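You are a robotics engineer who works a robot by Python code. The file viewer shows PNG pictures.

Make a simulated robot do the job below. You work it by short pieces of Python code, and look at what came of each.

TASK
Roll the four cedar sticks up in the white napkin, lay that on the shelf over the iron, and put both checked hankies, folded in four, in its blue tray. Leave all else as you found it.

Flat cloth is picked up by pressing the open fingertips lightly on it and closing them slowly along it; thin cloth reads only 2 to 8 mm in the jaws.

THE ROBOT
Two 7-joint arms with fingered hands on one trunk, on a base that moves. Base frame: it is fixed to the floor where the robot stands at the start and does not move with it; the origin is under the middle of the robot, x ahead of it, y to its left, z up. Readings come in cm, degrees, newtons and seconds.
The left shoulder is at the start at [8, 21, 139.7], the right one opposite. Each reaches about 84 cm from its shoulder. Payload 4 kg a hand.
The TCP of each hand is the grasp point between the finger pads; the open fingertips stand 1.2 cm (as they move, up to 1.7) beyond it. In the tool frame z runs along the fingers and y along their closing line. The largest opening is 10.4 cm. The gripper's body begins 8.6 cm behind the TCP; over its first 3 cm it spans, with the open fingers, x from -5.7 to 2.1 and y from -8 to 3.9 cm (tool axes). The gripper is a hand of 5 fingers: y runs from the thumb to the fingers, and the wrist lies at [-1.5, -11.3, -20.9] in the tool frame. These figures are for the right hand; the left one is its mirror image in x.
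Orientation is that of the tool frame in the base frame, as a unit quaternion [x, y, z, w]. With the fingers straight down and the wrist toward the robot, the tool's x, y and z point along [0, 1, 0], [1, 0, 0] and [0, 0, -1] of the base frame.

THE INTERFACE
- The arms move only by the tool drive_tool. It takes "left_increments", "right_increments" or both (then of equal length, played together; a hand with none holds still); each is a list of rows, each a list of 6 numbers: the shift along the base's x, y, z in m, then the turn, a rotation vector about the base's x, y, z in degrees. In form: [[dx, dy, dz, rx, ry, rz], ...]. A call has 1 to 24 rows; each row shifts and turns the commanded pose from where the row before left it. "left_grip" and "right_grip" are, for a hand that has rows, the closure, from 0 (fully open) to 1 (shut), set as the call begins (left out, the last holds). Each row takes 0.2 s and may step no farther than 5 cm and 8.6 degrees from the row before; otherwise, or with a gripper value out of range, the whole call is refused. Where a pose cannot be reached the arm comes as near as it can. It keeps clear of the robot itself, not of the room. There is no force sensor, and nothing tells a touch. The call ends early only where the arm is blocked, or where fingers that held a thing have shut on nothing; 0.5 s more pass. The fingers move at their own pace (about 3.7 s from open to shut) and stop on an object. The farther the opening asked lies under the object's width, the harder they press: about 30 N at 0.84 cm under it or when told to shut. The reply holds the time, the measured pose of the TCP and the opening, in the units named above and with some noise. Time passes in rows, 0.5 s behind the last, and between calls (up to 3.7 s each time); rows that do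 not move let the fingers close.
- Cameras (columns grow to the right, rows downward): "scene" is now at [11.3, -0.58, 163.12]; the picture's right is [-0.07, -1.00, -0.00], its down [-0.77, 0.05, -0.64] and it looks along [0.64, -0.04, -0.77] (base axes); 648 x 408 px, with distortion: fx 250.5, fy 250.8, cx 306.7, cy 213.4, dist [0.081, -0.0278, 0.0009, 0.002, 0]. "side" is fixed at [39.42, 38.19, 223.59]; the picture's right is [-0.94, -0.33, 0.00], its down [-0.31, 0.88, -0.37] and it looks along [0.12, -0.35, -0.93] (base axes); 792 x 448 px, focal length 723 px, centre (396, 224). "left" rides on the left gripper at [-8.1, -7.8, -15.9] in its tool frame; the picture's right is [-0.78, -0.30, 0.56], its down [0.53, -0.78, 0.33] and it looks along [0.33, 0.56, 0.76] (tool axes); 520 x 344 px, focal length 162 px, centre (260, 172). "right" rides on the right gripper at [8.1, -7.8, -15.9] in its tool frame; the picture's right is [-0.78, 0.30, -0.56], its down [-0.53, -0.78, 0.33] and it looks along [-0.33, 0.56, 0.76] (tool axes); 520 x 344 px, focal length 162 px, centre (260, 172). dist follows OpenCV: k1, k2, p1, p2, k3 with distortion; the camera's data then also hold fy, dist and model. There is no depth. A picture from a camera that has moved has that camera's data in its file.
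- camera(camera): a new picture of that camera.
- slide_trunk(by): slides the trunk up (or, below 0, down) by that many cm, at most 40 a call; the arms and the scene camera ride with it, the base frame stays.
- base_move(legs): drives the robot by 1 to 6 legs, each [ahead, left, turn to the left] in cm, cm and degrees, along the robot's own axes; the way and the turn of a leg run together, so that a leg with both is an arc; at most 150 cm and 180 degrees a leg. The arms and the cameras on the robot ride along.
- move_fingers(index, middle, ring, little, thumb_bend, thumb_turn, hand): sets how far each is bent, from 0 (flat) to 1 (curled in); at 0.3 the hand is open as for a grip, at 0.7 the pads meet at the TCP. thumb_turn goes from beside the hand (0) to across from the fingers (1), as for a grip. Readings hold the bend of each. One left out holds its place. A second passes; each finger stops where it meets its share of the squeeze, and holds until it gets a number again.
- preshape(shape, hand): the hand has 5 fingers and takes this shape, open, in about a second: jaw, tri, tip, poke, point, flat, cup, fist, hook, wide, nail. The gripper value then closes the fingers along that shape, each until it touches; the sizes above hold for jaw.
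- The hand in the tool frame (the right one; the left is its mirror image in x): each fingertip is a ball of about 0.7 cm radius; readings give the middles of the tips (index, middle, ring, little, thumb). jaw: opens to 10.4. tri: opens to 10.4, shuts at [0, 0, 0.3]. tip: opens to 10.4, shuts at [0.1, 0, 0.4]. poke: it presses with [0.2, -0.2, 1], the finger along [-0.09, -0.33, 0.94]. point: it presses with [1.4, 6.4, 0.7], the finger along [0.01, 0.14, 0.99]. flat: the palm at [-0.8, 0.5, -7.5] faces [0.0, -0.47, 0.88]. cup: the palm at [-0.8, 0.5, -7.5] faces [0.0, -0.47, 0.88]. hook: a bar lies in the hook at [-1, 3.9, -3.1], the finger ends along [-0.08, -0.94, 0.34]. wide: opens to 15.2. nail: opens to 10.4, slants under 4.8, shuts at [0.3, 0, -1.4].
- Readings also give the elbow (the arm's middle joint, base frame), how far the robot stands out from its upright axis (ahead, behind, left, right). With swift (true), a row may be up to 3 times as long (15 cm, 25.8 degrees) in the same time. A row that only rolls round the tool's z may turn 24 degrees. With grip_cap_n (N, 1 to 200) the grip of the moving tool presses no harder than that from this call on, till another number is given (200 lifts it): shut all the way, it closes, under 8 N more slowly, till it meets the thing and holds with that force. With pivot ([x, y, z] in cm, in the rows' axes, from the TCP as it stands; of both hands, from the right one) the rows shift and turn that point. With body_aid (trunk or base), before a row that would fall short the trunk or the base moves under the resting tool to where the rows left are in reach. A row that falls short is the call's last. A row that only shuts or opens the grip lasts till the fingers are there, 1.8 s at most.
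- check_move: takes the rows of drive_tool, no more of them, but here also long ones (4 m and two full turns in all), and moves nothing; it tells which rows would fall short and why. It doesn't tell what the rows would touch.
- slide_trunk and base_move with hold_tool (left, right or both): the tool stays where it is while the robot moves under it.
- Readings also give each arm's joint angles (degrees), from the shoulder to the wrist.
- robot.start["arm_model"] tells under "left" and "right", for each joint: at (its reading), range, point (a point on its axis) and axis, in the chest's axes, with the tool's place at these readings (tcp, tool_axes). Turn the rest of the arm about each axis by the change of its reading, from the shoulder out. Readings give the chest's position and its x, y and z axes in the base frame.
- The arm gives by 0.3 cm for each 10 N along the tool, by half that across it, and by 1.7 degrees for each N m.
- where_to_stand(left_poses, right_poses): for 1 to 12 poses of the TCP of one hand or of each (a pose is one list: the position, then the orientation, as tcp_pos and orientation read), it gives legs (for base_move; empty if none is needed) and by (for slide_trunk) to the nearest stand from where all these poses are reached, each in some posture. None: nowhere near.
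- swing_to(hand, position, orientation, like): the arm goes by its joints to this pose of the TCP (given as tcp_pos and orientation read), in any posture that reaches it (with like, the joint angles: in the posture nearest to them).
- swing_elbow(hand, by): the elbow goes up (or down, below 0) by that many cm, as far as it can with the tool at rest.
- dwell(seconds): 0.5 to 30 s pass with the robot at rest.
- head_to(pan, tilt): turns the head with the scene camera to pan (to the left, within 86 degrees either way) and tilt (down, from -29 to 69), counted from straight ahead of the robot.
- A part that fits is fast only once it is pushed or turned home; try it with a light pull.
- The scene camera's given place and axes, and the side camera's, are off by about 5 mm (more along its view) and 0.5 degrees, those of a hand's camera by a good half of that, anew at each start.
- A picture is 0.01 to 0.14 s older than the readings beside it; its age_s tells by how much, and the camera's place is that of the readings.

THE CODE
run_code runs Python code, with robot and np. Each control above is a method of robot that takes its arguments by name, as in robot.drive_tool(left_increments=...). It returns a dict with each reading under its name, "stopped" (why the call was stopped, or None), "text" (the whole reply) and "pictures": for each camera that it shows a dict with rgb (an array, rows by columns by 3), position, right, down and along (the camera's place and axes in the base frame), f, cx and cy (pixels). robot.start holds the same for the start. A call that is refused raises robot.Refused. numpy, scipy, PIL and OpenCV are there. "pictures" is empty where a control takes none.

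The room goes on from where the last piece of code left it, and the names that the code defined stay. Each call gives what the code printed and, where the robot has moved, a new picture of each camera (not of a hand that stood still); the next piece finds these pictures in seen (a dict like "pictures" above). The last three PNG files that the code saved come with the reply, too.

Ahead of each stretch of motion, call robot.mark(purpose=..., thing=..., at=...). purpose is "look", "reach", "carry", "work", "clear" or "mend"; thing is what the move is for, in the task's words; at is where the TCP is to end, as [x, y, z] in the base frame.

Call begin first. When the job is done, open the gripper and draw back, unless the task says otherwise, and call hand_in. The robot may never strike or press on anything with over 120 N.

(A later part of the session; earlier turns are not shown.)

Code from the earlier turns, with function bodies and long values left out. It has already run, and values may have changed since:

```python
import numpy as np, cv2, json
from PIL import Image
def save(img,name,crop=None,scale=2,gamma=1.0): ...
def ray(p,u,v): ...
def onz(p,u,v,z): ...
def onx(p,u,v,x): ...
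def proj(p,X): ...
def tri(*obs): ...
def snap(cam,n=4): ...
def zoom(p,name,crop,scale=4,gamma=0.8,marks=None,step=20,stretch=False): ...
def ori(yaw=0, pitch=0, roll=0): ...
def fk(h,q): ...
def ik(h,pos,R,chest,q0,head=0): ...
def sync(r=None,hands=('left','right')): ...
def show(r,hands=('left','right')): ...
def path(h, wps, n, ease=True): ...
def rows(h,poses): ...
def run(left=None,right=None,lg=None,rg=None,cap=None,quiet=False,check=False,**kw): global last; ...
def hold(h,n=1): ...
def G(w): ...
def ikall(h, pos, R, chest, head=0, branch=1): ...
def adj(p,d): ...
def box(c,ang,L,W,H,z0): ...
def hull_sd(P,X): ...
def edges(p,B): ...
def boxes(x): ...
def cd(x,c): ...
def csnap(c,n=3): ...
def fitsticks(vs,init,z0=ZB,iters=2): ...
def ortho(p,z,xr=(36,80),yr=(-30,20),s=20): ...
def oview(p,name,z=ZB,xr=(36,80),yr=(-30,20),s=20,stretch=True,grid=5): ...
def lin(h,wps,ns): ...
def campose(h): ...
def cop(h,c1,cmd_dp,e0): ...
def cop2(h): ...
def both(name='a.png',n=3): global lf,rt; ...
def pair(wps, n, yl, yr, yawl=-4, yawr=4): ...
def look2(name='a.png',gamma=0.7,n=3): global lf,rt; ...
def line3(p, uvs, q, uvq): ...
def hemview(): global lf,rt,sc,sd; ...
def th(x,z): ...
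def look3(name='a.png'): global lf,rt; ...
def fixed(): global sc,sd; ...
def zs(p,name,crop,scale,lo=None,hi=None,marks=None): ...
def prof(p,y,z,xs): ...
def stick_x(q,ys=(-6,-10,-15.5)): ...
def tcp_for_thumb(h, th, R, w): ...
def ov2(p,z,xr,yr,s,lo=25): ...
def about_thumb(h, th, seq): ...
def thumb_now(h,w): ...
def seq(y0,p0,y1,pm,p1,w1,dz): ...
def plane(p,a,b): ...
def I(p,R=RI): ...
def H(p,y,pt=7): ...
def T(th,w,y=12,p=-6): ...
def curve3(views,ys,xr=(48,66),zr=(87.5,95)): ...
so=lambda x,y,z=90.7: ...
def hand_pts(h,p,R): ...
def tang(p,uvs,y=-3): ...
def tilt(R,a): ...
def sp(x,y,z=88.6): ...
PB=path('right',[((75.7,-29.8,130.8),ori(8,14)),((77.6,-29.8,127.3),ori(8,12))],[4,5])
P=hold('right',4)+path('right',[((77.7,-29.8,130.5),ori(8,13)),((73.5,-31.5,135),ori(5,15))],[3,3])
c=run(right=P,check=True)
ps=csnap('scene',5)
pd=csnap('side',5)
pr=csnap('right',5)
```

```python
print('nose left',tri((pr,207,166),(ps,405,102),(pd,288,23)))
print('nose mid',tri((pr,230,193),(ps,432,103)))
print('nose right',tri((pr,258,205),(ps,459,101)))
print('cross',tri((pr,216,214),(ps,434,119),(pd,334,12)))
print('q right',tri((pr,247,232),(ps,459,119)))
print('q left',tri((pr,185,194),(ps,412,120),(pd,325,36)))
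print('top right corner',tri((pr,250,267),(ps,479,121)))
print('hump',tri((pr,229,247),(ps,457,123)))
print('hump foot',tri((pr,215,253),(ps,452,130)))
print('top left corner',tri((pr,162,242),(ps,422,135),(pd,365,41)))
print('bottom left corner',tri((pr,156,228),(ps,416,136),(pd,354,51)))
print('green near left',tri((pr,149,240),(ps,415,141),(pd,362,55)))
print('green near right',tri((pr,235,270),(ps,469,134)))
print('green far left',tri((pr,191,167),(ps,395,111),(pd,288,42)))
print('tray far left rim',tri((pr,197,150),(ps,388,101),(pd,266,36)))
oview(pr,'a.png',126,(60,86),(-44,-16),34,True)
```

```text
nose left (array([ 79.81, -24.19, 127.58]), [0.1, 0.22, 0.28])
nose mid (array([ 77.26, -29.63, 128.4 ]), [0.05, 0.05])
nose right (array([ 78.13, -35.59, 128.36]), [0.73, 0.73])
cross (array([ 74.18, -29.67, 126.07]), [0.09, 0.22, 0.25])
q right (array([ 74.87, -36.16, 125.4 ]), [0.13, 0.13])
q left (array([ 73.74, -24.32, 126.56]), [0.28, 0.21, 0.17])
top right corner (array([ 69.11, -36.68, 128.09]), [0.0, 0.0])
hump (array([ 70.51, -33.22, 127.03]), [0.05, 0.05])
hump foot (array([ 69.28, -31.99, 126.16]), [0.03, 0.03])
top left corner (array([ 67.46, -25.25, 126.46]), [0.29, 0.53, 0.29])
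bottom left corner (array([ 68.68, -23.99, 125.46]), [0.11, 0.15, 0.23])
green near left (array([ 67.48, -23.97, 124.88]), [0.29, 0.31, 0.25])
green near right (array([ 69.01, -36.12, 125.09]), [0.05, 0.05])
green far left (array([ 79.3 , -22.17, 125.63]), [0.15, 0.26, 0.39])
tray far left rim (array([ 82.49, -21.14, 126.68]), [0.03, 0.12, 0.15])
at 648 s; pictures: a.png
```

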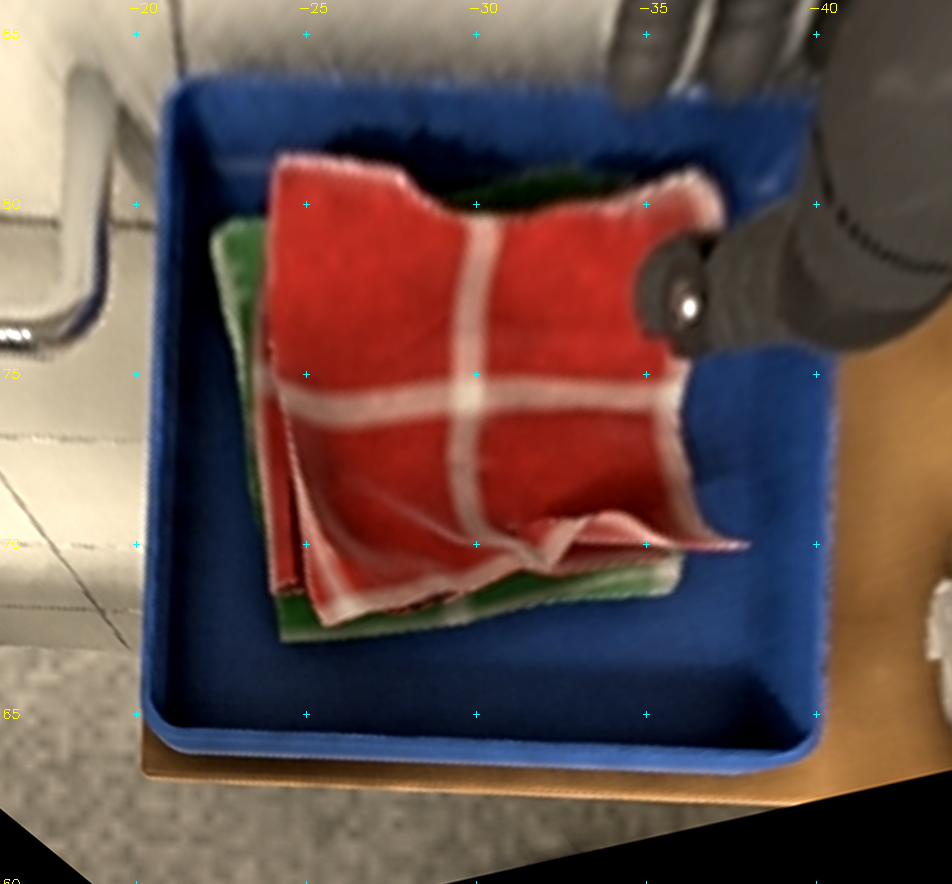

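```python
robot.mark(purpose='work',thing='red checked hanky',at=[76.8,-29.0,126.25])
R=ori(2,-1)
P=path('right',[((74.3,-29.6,131.5),ori(3,5)),((75.2,-29.0,129.0),R),((76.5,-29.0,127.2),R),((76.8,-29.0,126.25),R)],[3,2,2,2])
P+=[P[-1]]*2
c=run(right=P,check=True)
if 'every row' in c['text']:
    r=run(right=P,rg=G(0.6),cap=5)
    robot.mark(purpose='work',thing='red checked hanky',at=[69.2,-33.6,126.25])
    P=path('right',[((76.6,-29.2,128.8),R),((73.0,-33.0,130.2),R)],[2,3])
    r=run(right=P)
ps=csnap('scene',5); pd=csnap('side',5); pr=csnap('right',5)
zoom(pr,'a.png',(130,130,310,310),5,stretch=True,gamma=.6,step=20)
zoom(pd,'b.png',(250,0,420,110),6,stretch=True,gamma=.6,step=10)
zoom(ps,'c.png',(375,70,515,165),8,stretch=True,gamma=.7,step=10)
```

```text
right rows 11 max step 1.41 3.4
every row is in reach
right fingertips at the last pose, as now bent (base frame): [[78.3, -28.3, 125.8], [78.3, -30.0, 125.8], [78.4, -31.7, 126.2], [78.7, -33.2, 127.5], [74.8, -29.0, 125.9]]
t 650.5 stopped None
right [76.53, -28.93, 126.27] err [-0.27  0.07  0.02] [-0.1 -0.1  0.5] w 0.57 bend [0.68, 0.68, 0.68, 0.68, 0.68, 1.0]
   tips [[0.63, 0.96, 0.32], [-1.13, 0.96, 0.37], [-2.82, 1.0, 0.05], [-4.32, 1.27, -1.21], [0.02, -1.12, 0.27]] q [40.8, 90.6, -59.5, 56.4, 67.1, -79.5, 8.3] elb [39.3, -38.2, 134.1]
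t 651.9 stopped None
right [72.77, -33.03, 130.19] err [-0.23 -0.03 -0.01] [ 0.1 -0.3  0.6] w 0.57 bend [0.68, 0.68, 0.68, 0.68, 0.68, 1.0]
   tips [[0.63, 0.96, 0.32], [-1.13, 0.96, 0.37], [-2.82, 1.0, 0.05], [-4.32, 1.27, -1.21], [0.02, -1.12, 0.27]] q [47.9, 93.4, -56.1, 59.9, 71.1, -84.6, 5.1] elb [36.6, -40.6, 135.6]
at 652 s; pictures: scene, right, side, a.png, b.png, c.png
```

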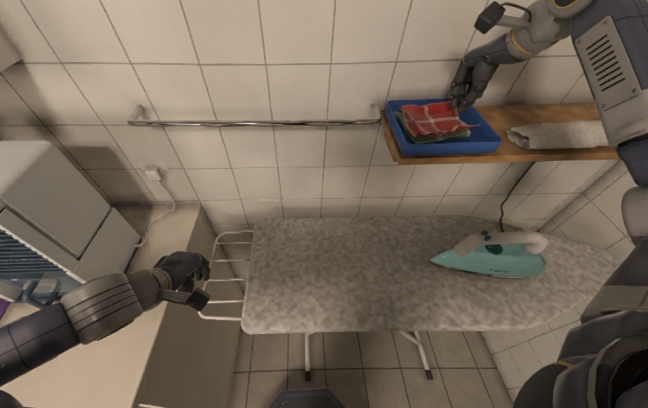

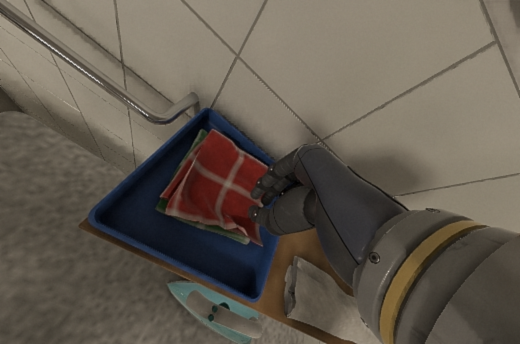

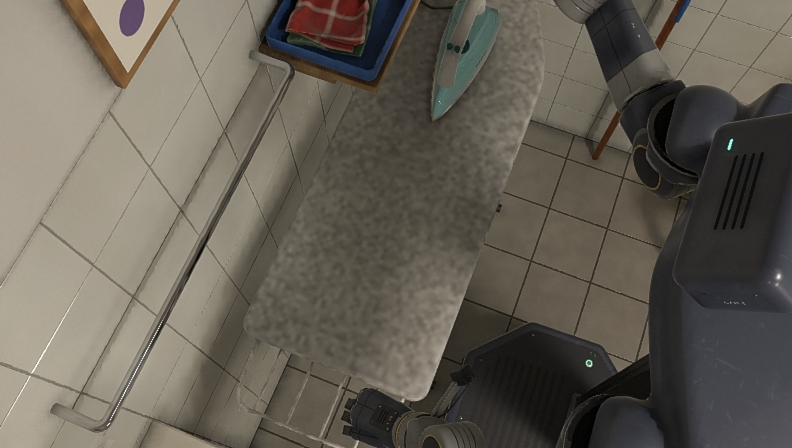

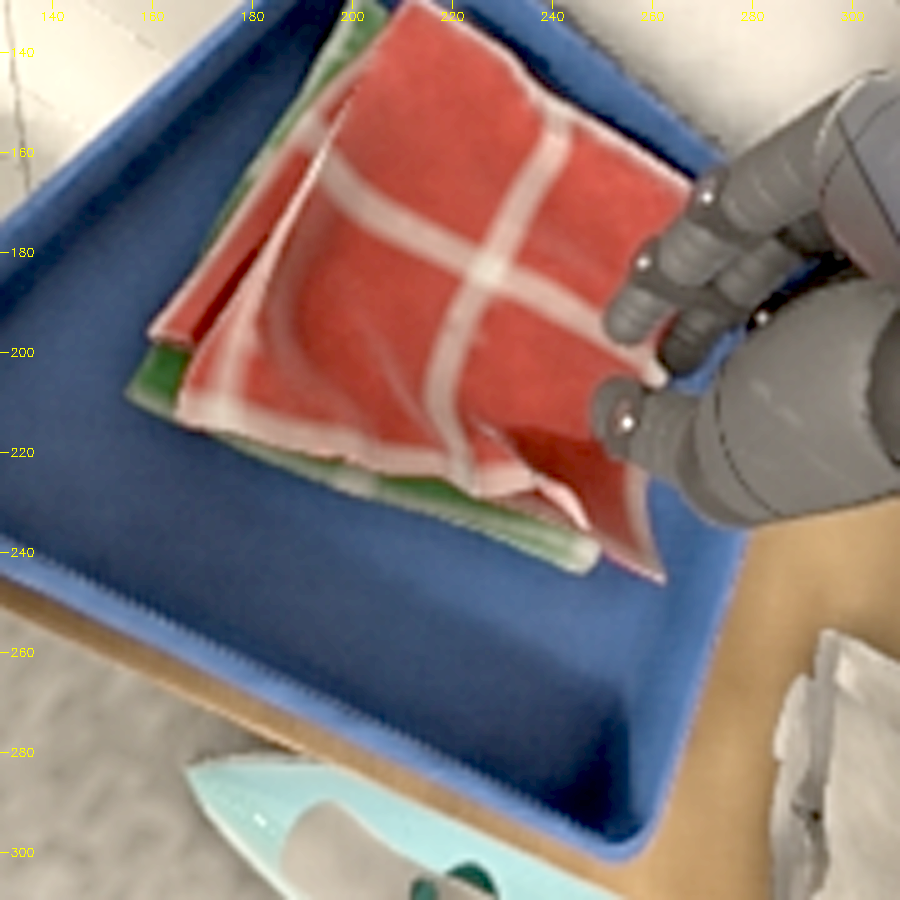

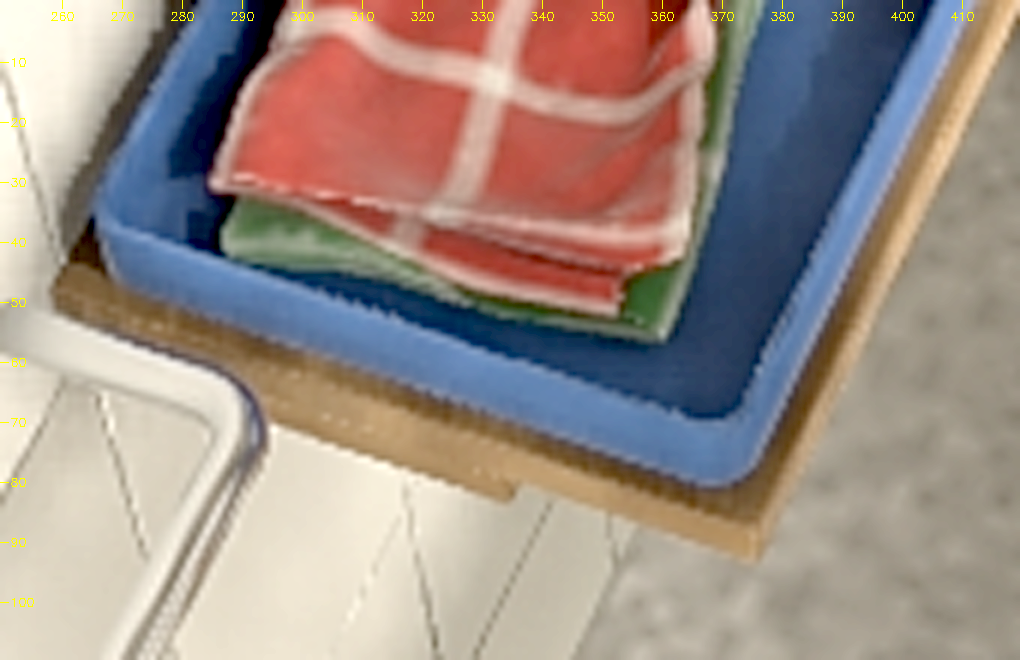

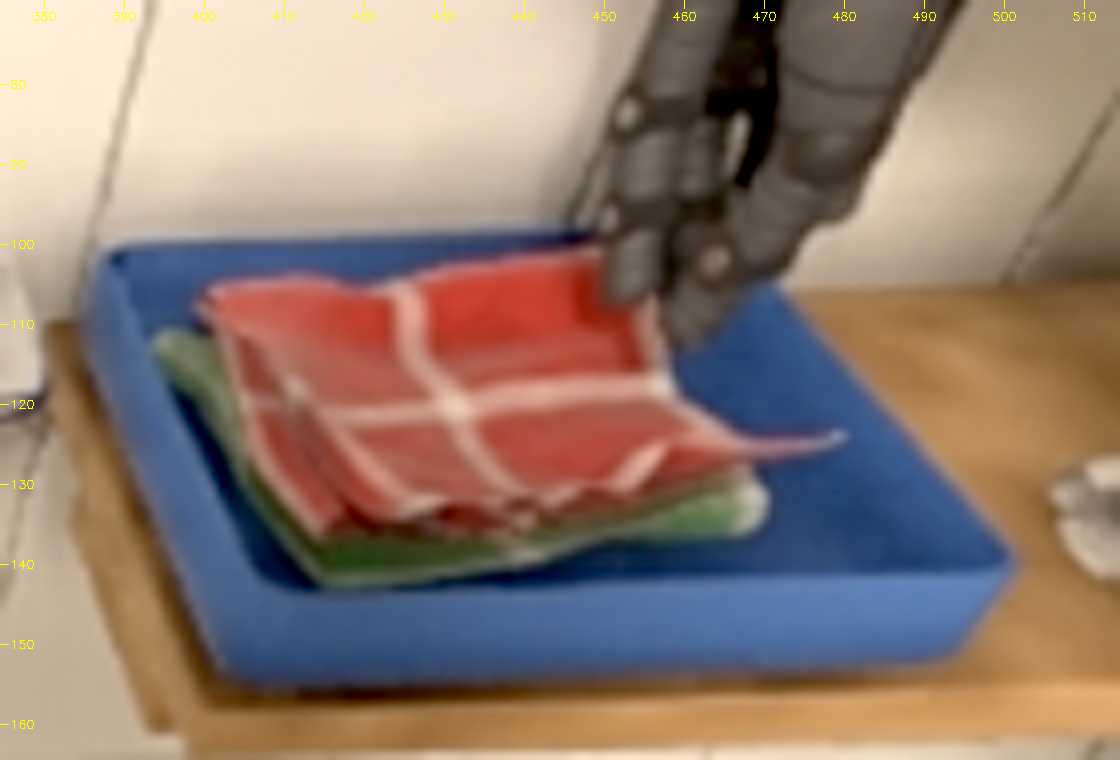

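```python
print('nose mid',tri((pr,241,151),(ps,425,106),(pd,298,3)))
print('nose left',tri((pr,213,129),(ps,400,107),(pd,285,30)))
print('corner',tri((pr,262,246),(ps,479,124)))
print('hump',tri((pr,237,225),(ps,457,125)))
R=ori(2,-1)
robot.mark(purpose='work',thing='red checked hanky',at=[77.0,-33.0,126.2])
P=path('right',[((74.9,-33.0,128.6),R),((76.6,-33.0,127.1),R),((77.0,-33.0,126.2),R)],[2,2,2])
P+=[P[-1]]*2
c=run(right=P,check=True)
if 'every row' in c['text']:
    r=run(right=P)
    robot.mark(purpose='work',thing='red checked hanky',at=[69.5,-33.6,126.2])
    P=path('right',[((76.7,-33.1,128.6),R),((72.4,-33.6,128.6),R),((70.3,-33.6,127.2),R),((69.5,-33.6,126.2),R)],[2,3,2,2])
    P+=[P[-1]]*2
    c=run(right=P,check=True)
    if 'every row' in c['text']:
        r=run(right=P)
        robot.mark(purpose='clear',thing='red checked hanky',at=[66,-33.5,134.5])
        P=path('right',[((69.5,-33.6,129.5),ori(2,2)),((66,-33.5,134.5),ori(2,10))],[2,3])
        r=run(right=P)
ps=csnap('scene',5); pd=csnap('side',5); pr=csnap('right',5)
zoom(pr,'a.png',(150,90,330,270),5,stretch=True,gamma=.6,step=20)
zoom(pd,'b.png',(250,0,420,110),6,stretch=True,gamma=.6,step=10)
zoom(ps,'c.png',(375,70,515,165),8,stretch=True,gamma=.7,step=10)
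```

```text
nose mid (array([ 80.11, -29.22, 126.37]), [0.33, 0.63, 0.33])
nose left (array([ 80.38, -23.68, 126.17]), [0.12, 0.2, 0.28])
corner (array([ 69.19, -37.24, 127.42]), [0.04, 0.04])
hump (array([ 70.02, -33.12, 126.94]), [0.02, 0.02])
right rows 8 max step 1.28 0.0
every row is in reach
right fingertips at the last pose, as now bent (base frame): [[77.8, -32.3, 125.8], [77.8, -34.0, 125.8], [77.9, -35.7, 126.2], [78.3, -37.2, 127.3], [75.7, -33.0, 125.9]]
t 653.7 stopped None
right [76.78, -32.96, 126.19] err [-0.22  0.04 -0.01] [-0.1 -0.1  0.5] w 0.57 bend [0.68, 0.68, 0.68, 0.68, 0.68, 1.0]
   tips [[0.63, 0.96, 0.32], [-1.13, 0.96, 0.37], [-2.82, 1.0, 0.05], [-4.32, 1.27, -1.21], [0.02, -1.12, 0.27]] q [42.6, 91.3, -59.4, 50.9, 69.6, -77.9, 1.6] elb [38.6, -38.8, 134.5]
right rows 11 max step 1.76 0.0
every row is in reach
right fingertips at the last pose, as now bent (base frame): [[70.3, -32.9, 125.8], [70.3, -34.6, 125.8], [70.4, -36.3, 126.2], [70.8, -37.8, 127.3], [68.2, -33.6, 125.9]]
t 656.0 stopped None
right [69.3, -33.55, 126.17] err [-0.2   0.05 -0.03] [ 0.  -0.2  0.5] w 0.57 bend [0.68, 0.68, 0.68, 0.68, 0.68, 1.0]
   tips [[0.63, 0.96, 0.32], [-1.13, 0.96, 0.37], [-2.82, 1.0, 0.05], [-4.32, 1.27, -1.21], [0.02, -1.12, 0.27]] q [55.7, 87.0, -57.9, 72.7, 70.4, -83.5, 8.5] elb [33.1, -42.9, 132.2]
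t 657.6 stopped None
right [65.86, -33.45, 134.38] err [-0.14  0.05 -0.12] [-0.2  0.1  0.5] w 0.57 bend [0.68, 0.68, 0.68, 0.68, 0.68, 1.0]
   tips [[0.63, 0.96, 0.32], [-1.13, 0.96, 0.37], [-2.82, 1.0, 0.05], [-4.32, 1.27, -1.21], [0.02, -1.12, 0.27]] q [63.3, 90.5, -49.7, 83.8, 73.4, -84.4, 12.3] elb [29.8, -44.7, 133.7]
at 658 s; pictures: scene, right, side, a.png, b.png, c.png
```

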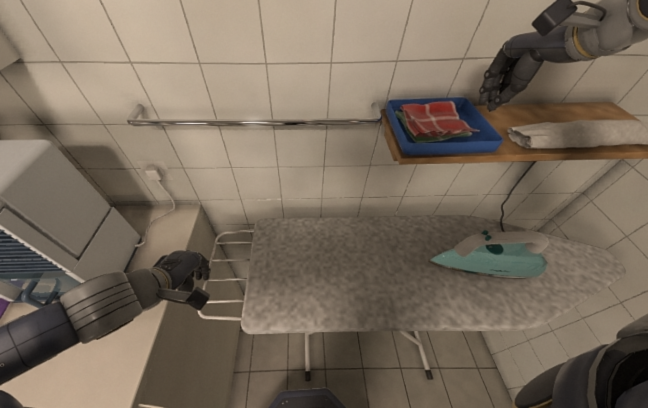

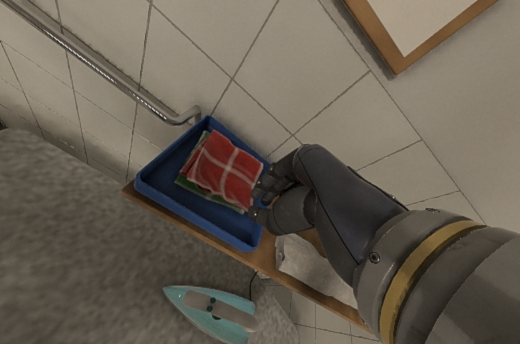

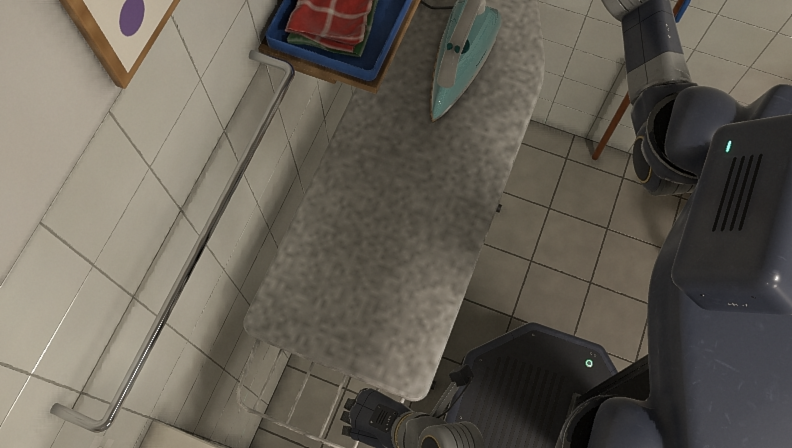

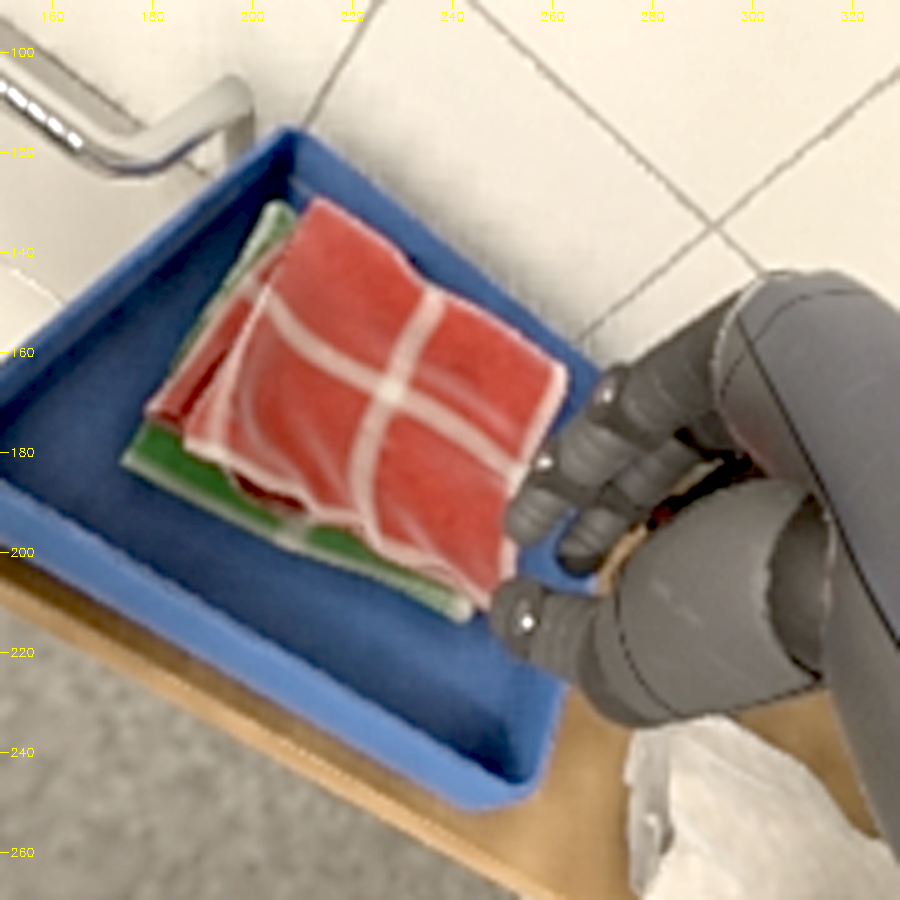

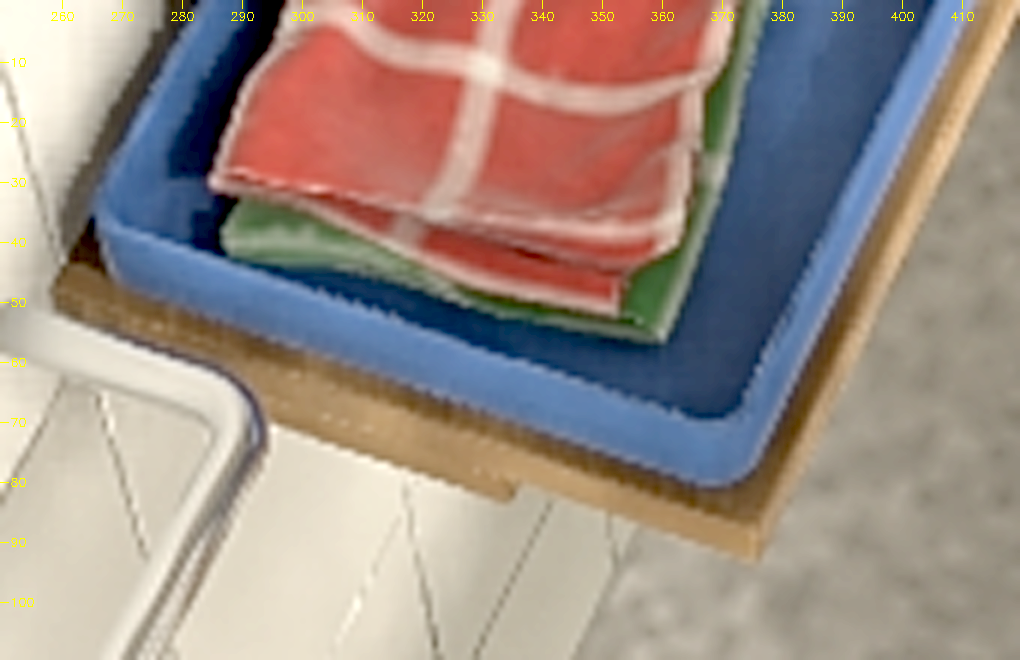

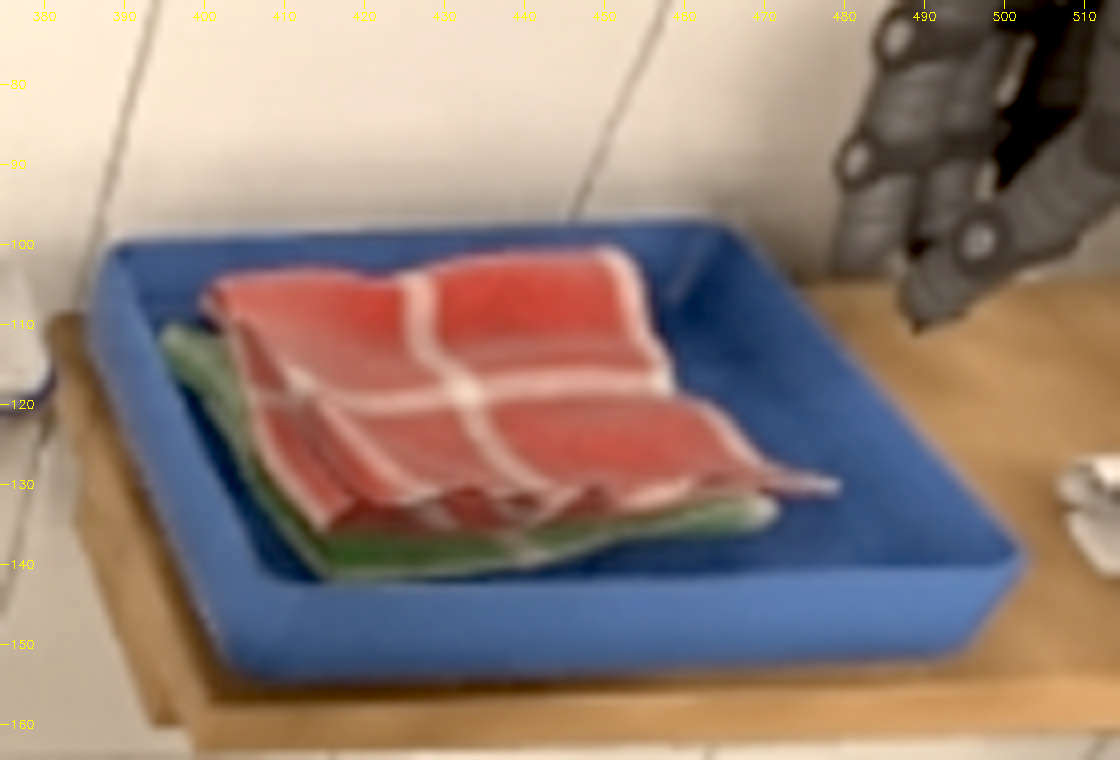

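```python
print('nose right',tri((pr,262,163),(ps,451.5,101)))
print('nose mid',tri((pr,237,147),(ps,427,104.5)))
print('cross',tri((pr,228,168),(ps,433,118),(pd,330,11)))
print('top left',tri((pr,187,178),(ps,421,134),(pd,362,40)))
robot.mark(purpose='clear',thing='both hands',at=[46,-30,128])
PR=path('right',[((55,-32,134.5),ori(1,16)),((46,-30,128),ori(0,20))],12)
PL=path('left',[((42,27,110),ori(-8,8))],12)
c=run(left=PL,right=PR,check=True)
```

```text
nose right (array([ 80.01, -35.63, 127.28]), [0.23, 0.23])
nose mid (array([ 79.09, -29.37, 127.33]), [0.31, 0.31])
cross (array([ 74.99, -29.89, 125.73]), [0.08, 0.18, 0.26])
top left (array([ 68.03, -25.13, 126.48]), [0.25, 0.49, 0.41])
left rows 12 max step 0.78 0.6
right rows 12 max step 2.12 1.2
left hand would fall short: row 9, 10, 11, 12 (row 9: the arm would meet the robot's body; short by 0.4 cm and 0.0 degrees; the last pose is in reach with the trunk moved by 5.0 cm; with body_aid the robot looks for a place from which the rows are in reach)
left fingertips at the last pose, as now bent (base frame): [[43.7, 26.1, 109.8], [43.9, 27.8, 109.8], [44.2, 29.4, 110.2], [44.4, 30.9, 111.4], [39.9, 27.2, 109.4]]
right fingertips at the last pose, as now bent (base frame): [[46.9, -29.3, 127.9], [46.9, -31.0, 127.9], [46.8, -32.7, 128.3], [46.6, -34.2, 129.6], [44.9, -29.9, 127.3]]
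at 658 s; pictures: scene, side
```

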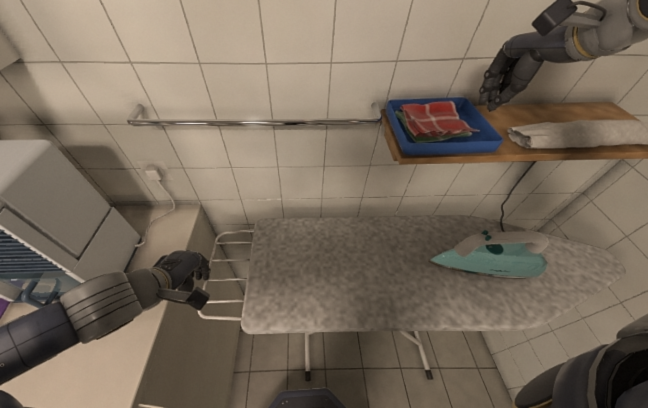

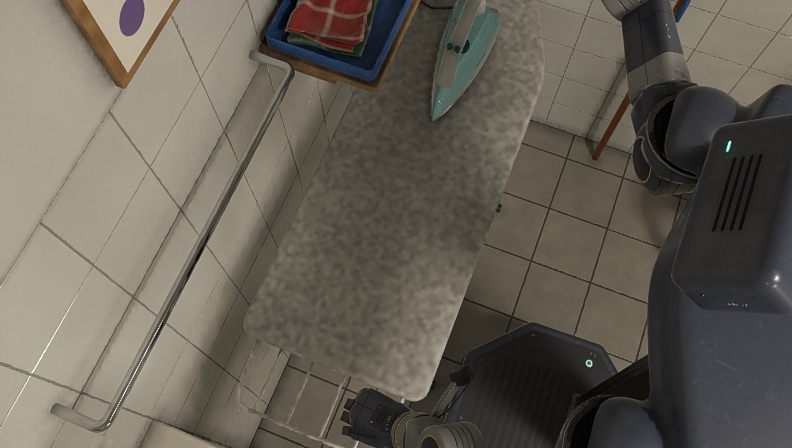

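```python
print('mop foot',onz(pd,597,156,0),'mop top ray',[onz(pd,680,15,z).round(0) for z in (60,90,120)])
PR=path('right',[((57,-31,134.5),ori(1,15)),((50,-27,130),ori(0,18))],12)
PL=hold('left',12)
c=run(left=PL,right=PR,check=True)
```

```text
mop foot [ 11.87840529 -92.21332417   0.        ] mop top ray [array([   8., -107.,   60.]), array([ 14., -80.,  90.]), array([ 20., -53., 120.])]
left rows 12 max step 0.0 0.0
right rows 12 max step 1.74 1.01
every row is in reach
left fingertips at the last pose, as now bent (base frame): [[48.7, 25.1, 103.6], [48.9, 26.8, 103.6], [49.2, 28.4, 104.0], [49.6, 29.9, 105.2], [44.9, 26.2, 103.6]]
right fingertips at the last pose, as now bent (base frame): [[50.9, -26.3, 129.9], [50.9, -28.0, 129.9], [50.8, -29.7, 130.3], [50.7, -31.2, 131.5], [48.8, -26.9, 129.3]]
at 658 s; pictures: scene, side
```

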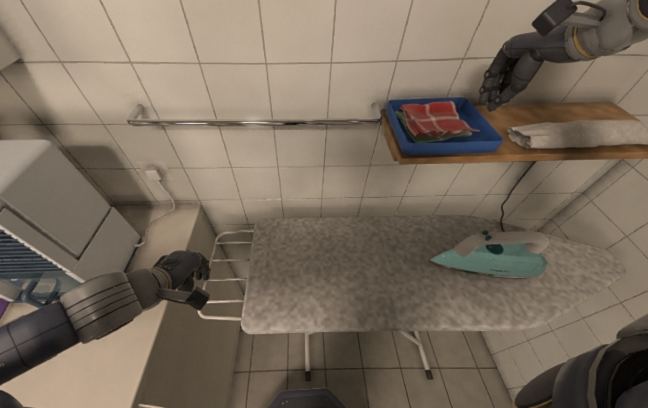

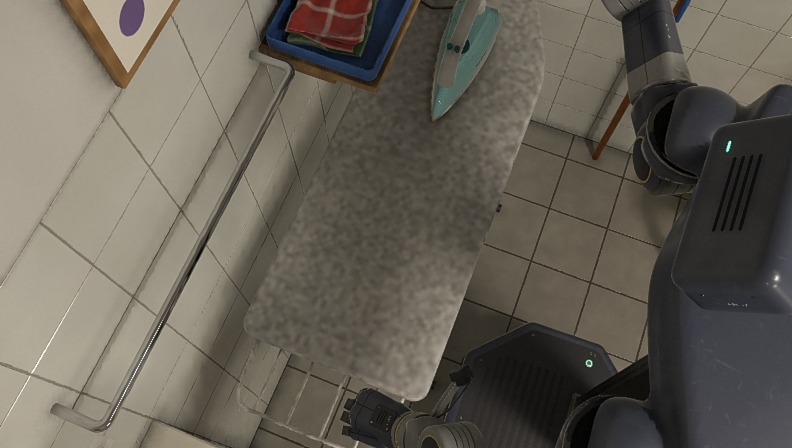

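```python
ps=csnap('scene',8)
zoom(ps,'a.png',(490,95,648,175),7,stretch=True,gamma=.8,step=20)
robot.mark(purpose='clear',thing='both hands',at=[50,-27,130])
r=run(left=PL,right=PR,lg=0.0,rg=0.0,cap=200)
ps=csnap('scene',5); pr=csnap('right',5)
zoom(pr,'b.png',(150,80,400,344),4,stretch=True,gamma=.7,step=20)
s0=robot.start['pictures']
a=np.hstack([s0['side']['rgb'],csnap('side',3)['rgb']]); Image.fromarray(a).save('c.png')
```

```text
t 660.4 stopped None
left [46.87, 25.84, 103.91] err [-0.13 -0.16 -0.09] [0.1 0.  0.1] w 9.64 bend [0.31, 0.3, 0.3, 0.31, 0.33, 0.97]
   tips [[-0.57, 5.82, 0.37], [1.12, 5.9, 0.43], [2.7, 5.95, 0.02], [4.21, 5.71, -1.85], [-0.05, -5.88, 0.17]] q [85.2, 74.9, -117.6, 132.7, 27.1, -56.7, 58.3] elb [18.8, 54.1, 128.0]
right [49.78, -26.99, 130.0] err [-0.22  0.01  0.  ] [-0.3 -0.1  0.5] w 9.75 bend [0.32, 0.3, 0.3, 0.3, 0.34, 0.97]
   tips [[0.52, 5.44, 0.39], [-1.13, 5.93, 0.34], [-2.81, 6.06, -0.05], [-4.3, 5.7, -1.95], [-0.05, -5.83, 0.2]] q [84.8, 74.8, -43.3, 130.1, 74.1, -90.3, 30.7] elb [18.9, -45.7, 125.7]
at 666 s; pictures: scene, right, left, side, a.png, b.png, c.png
```

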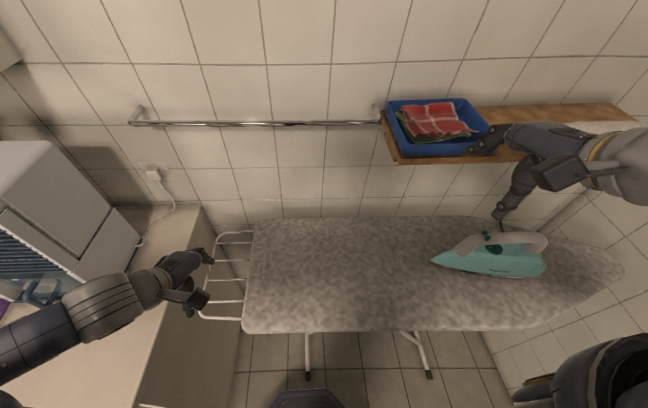

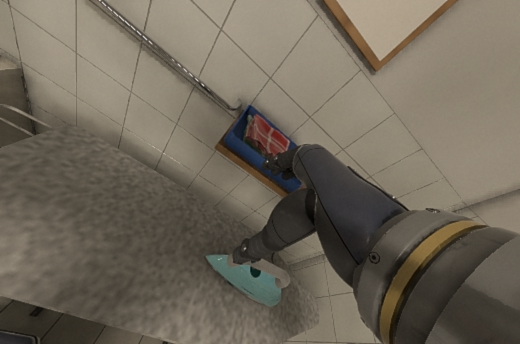

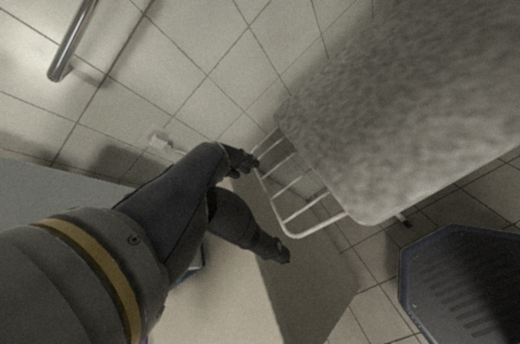

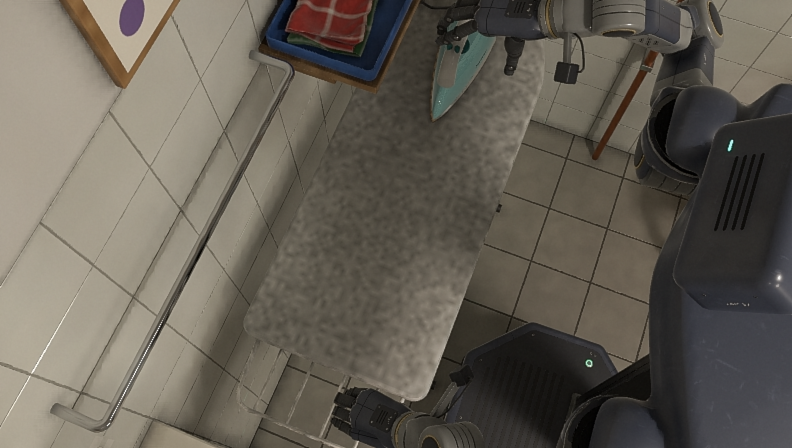

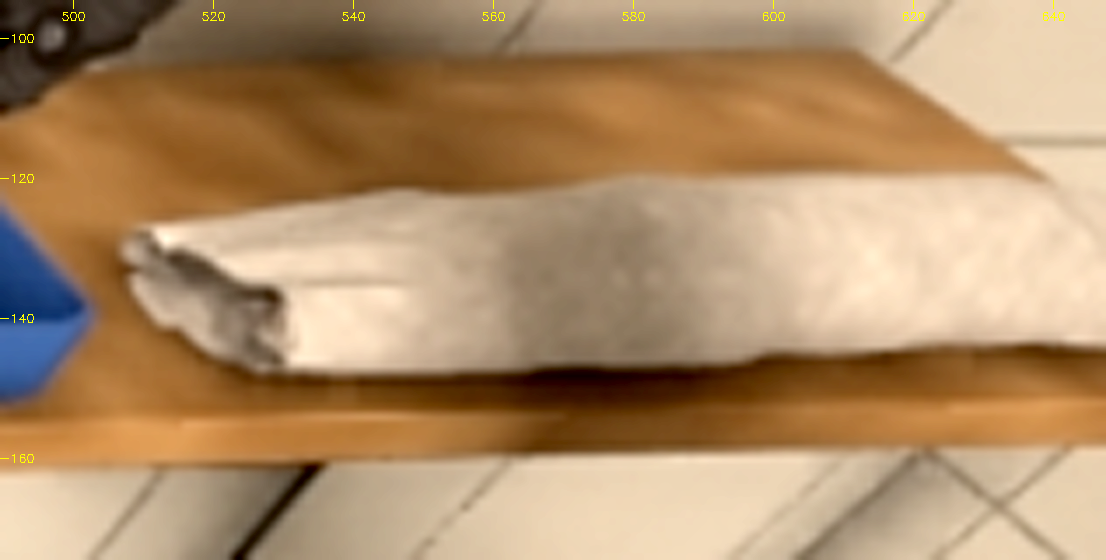

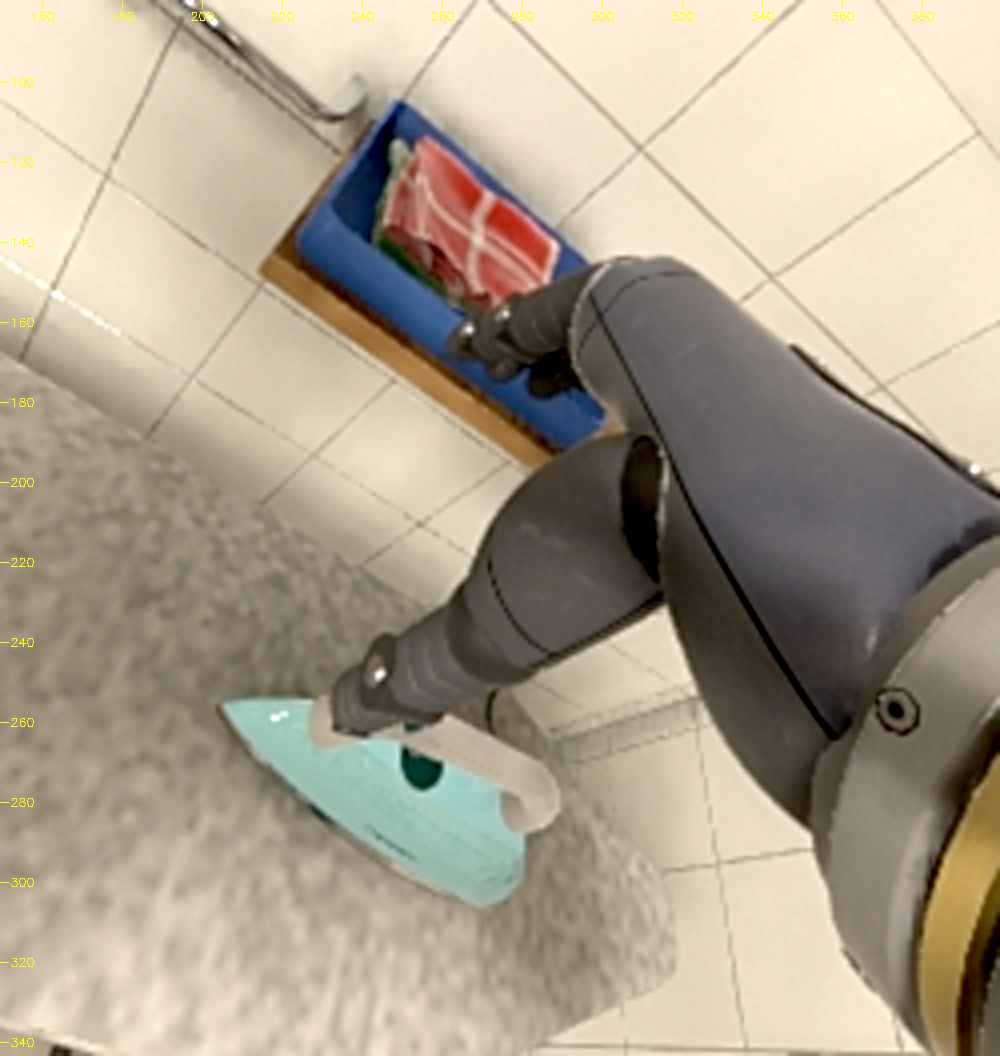

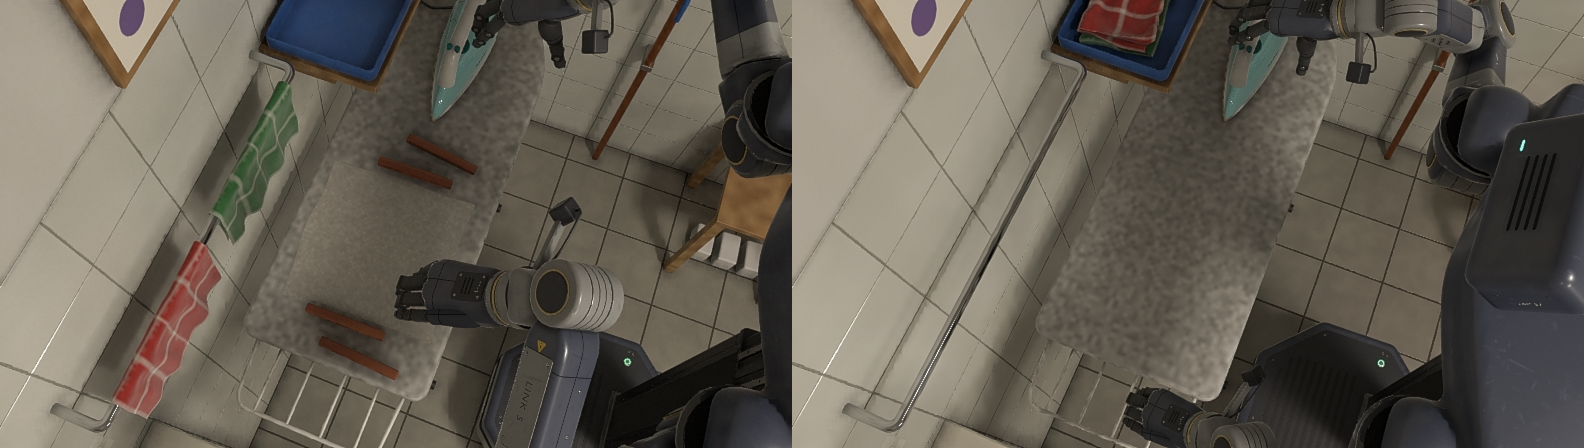

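Request:
hand_in()

```text
Handed in.
```

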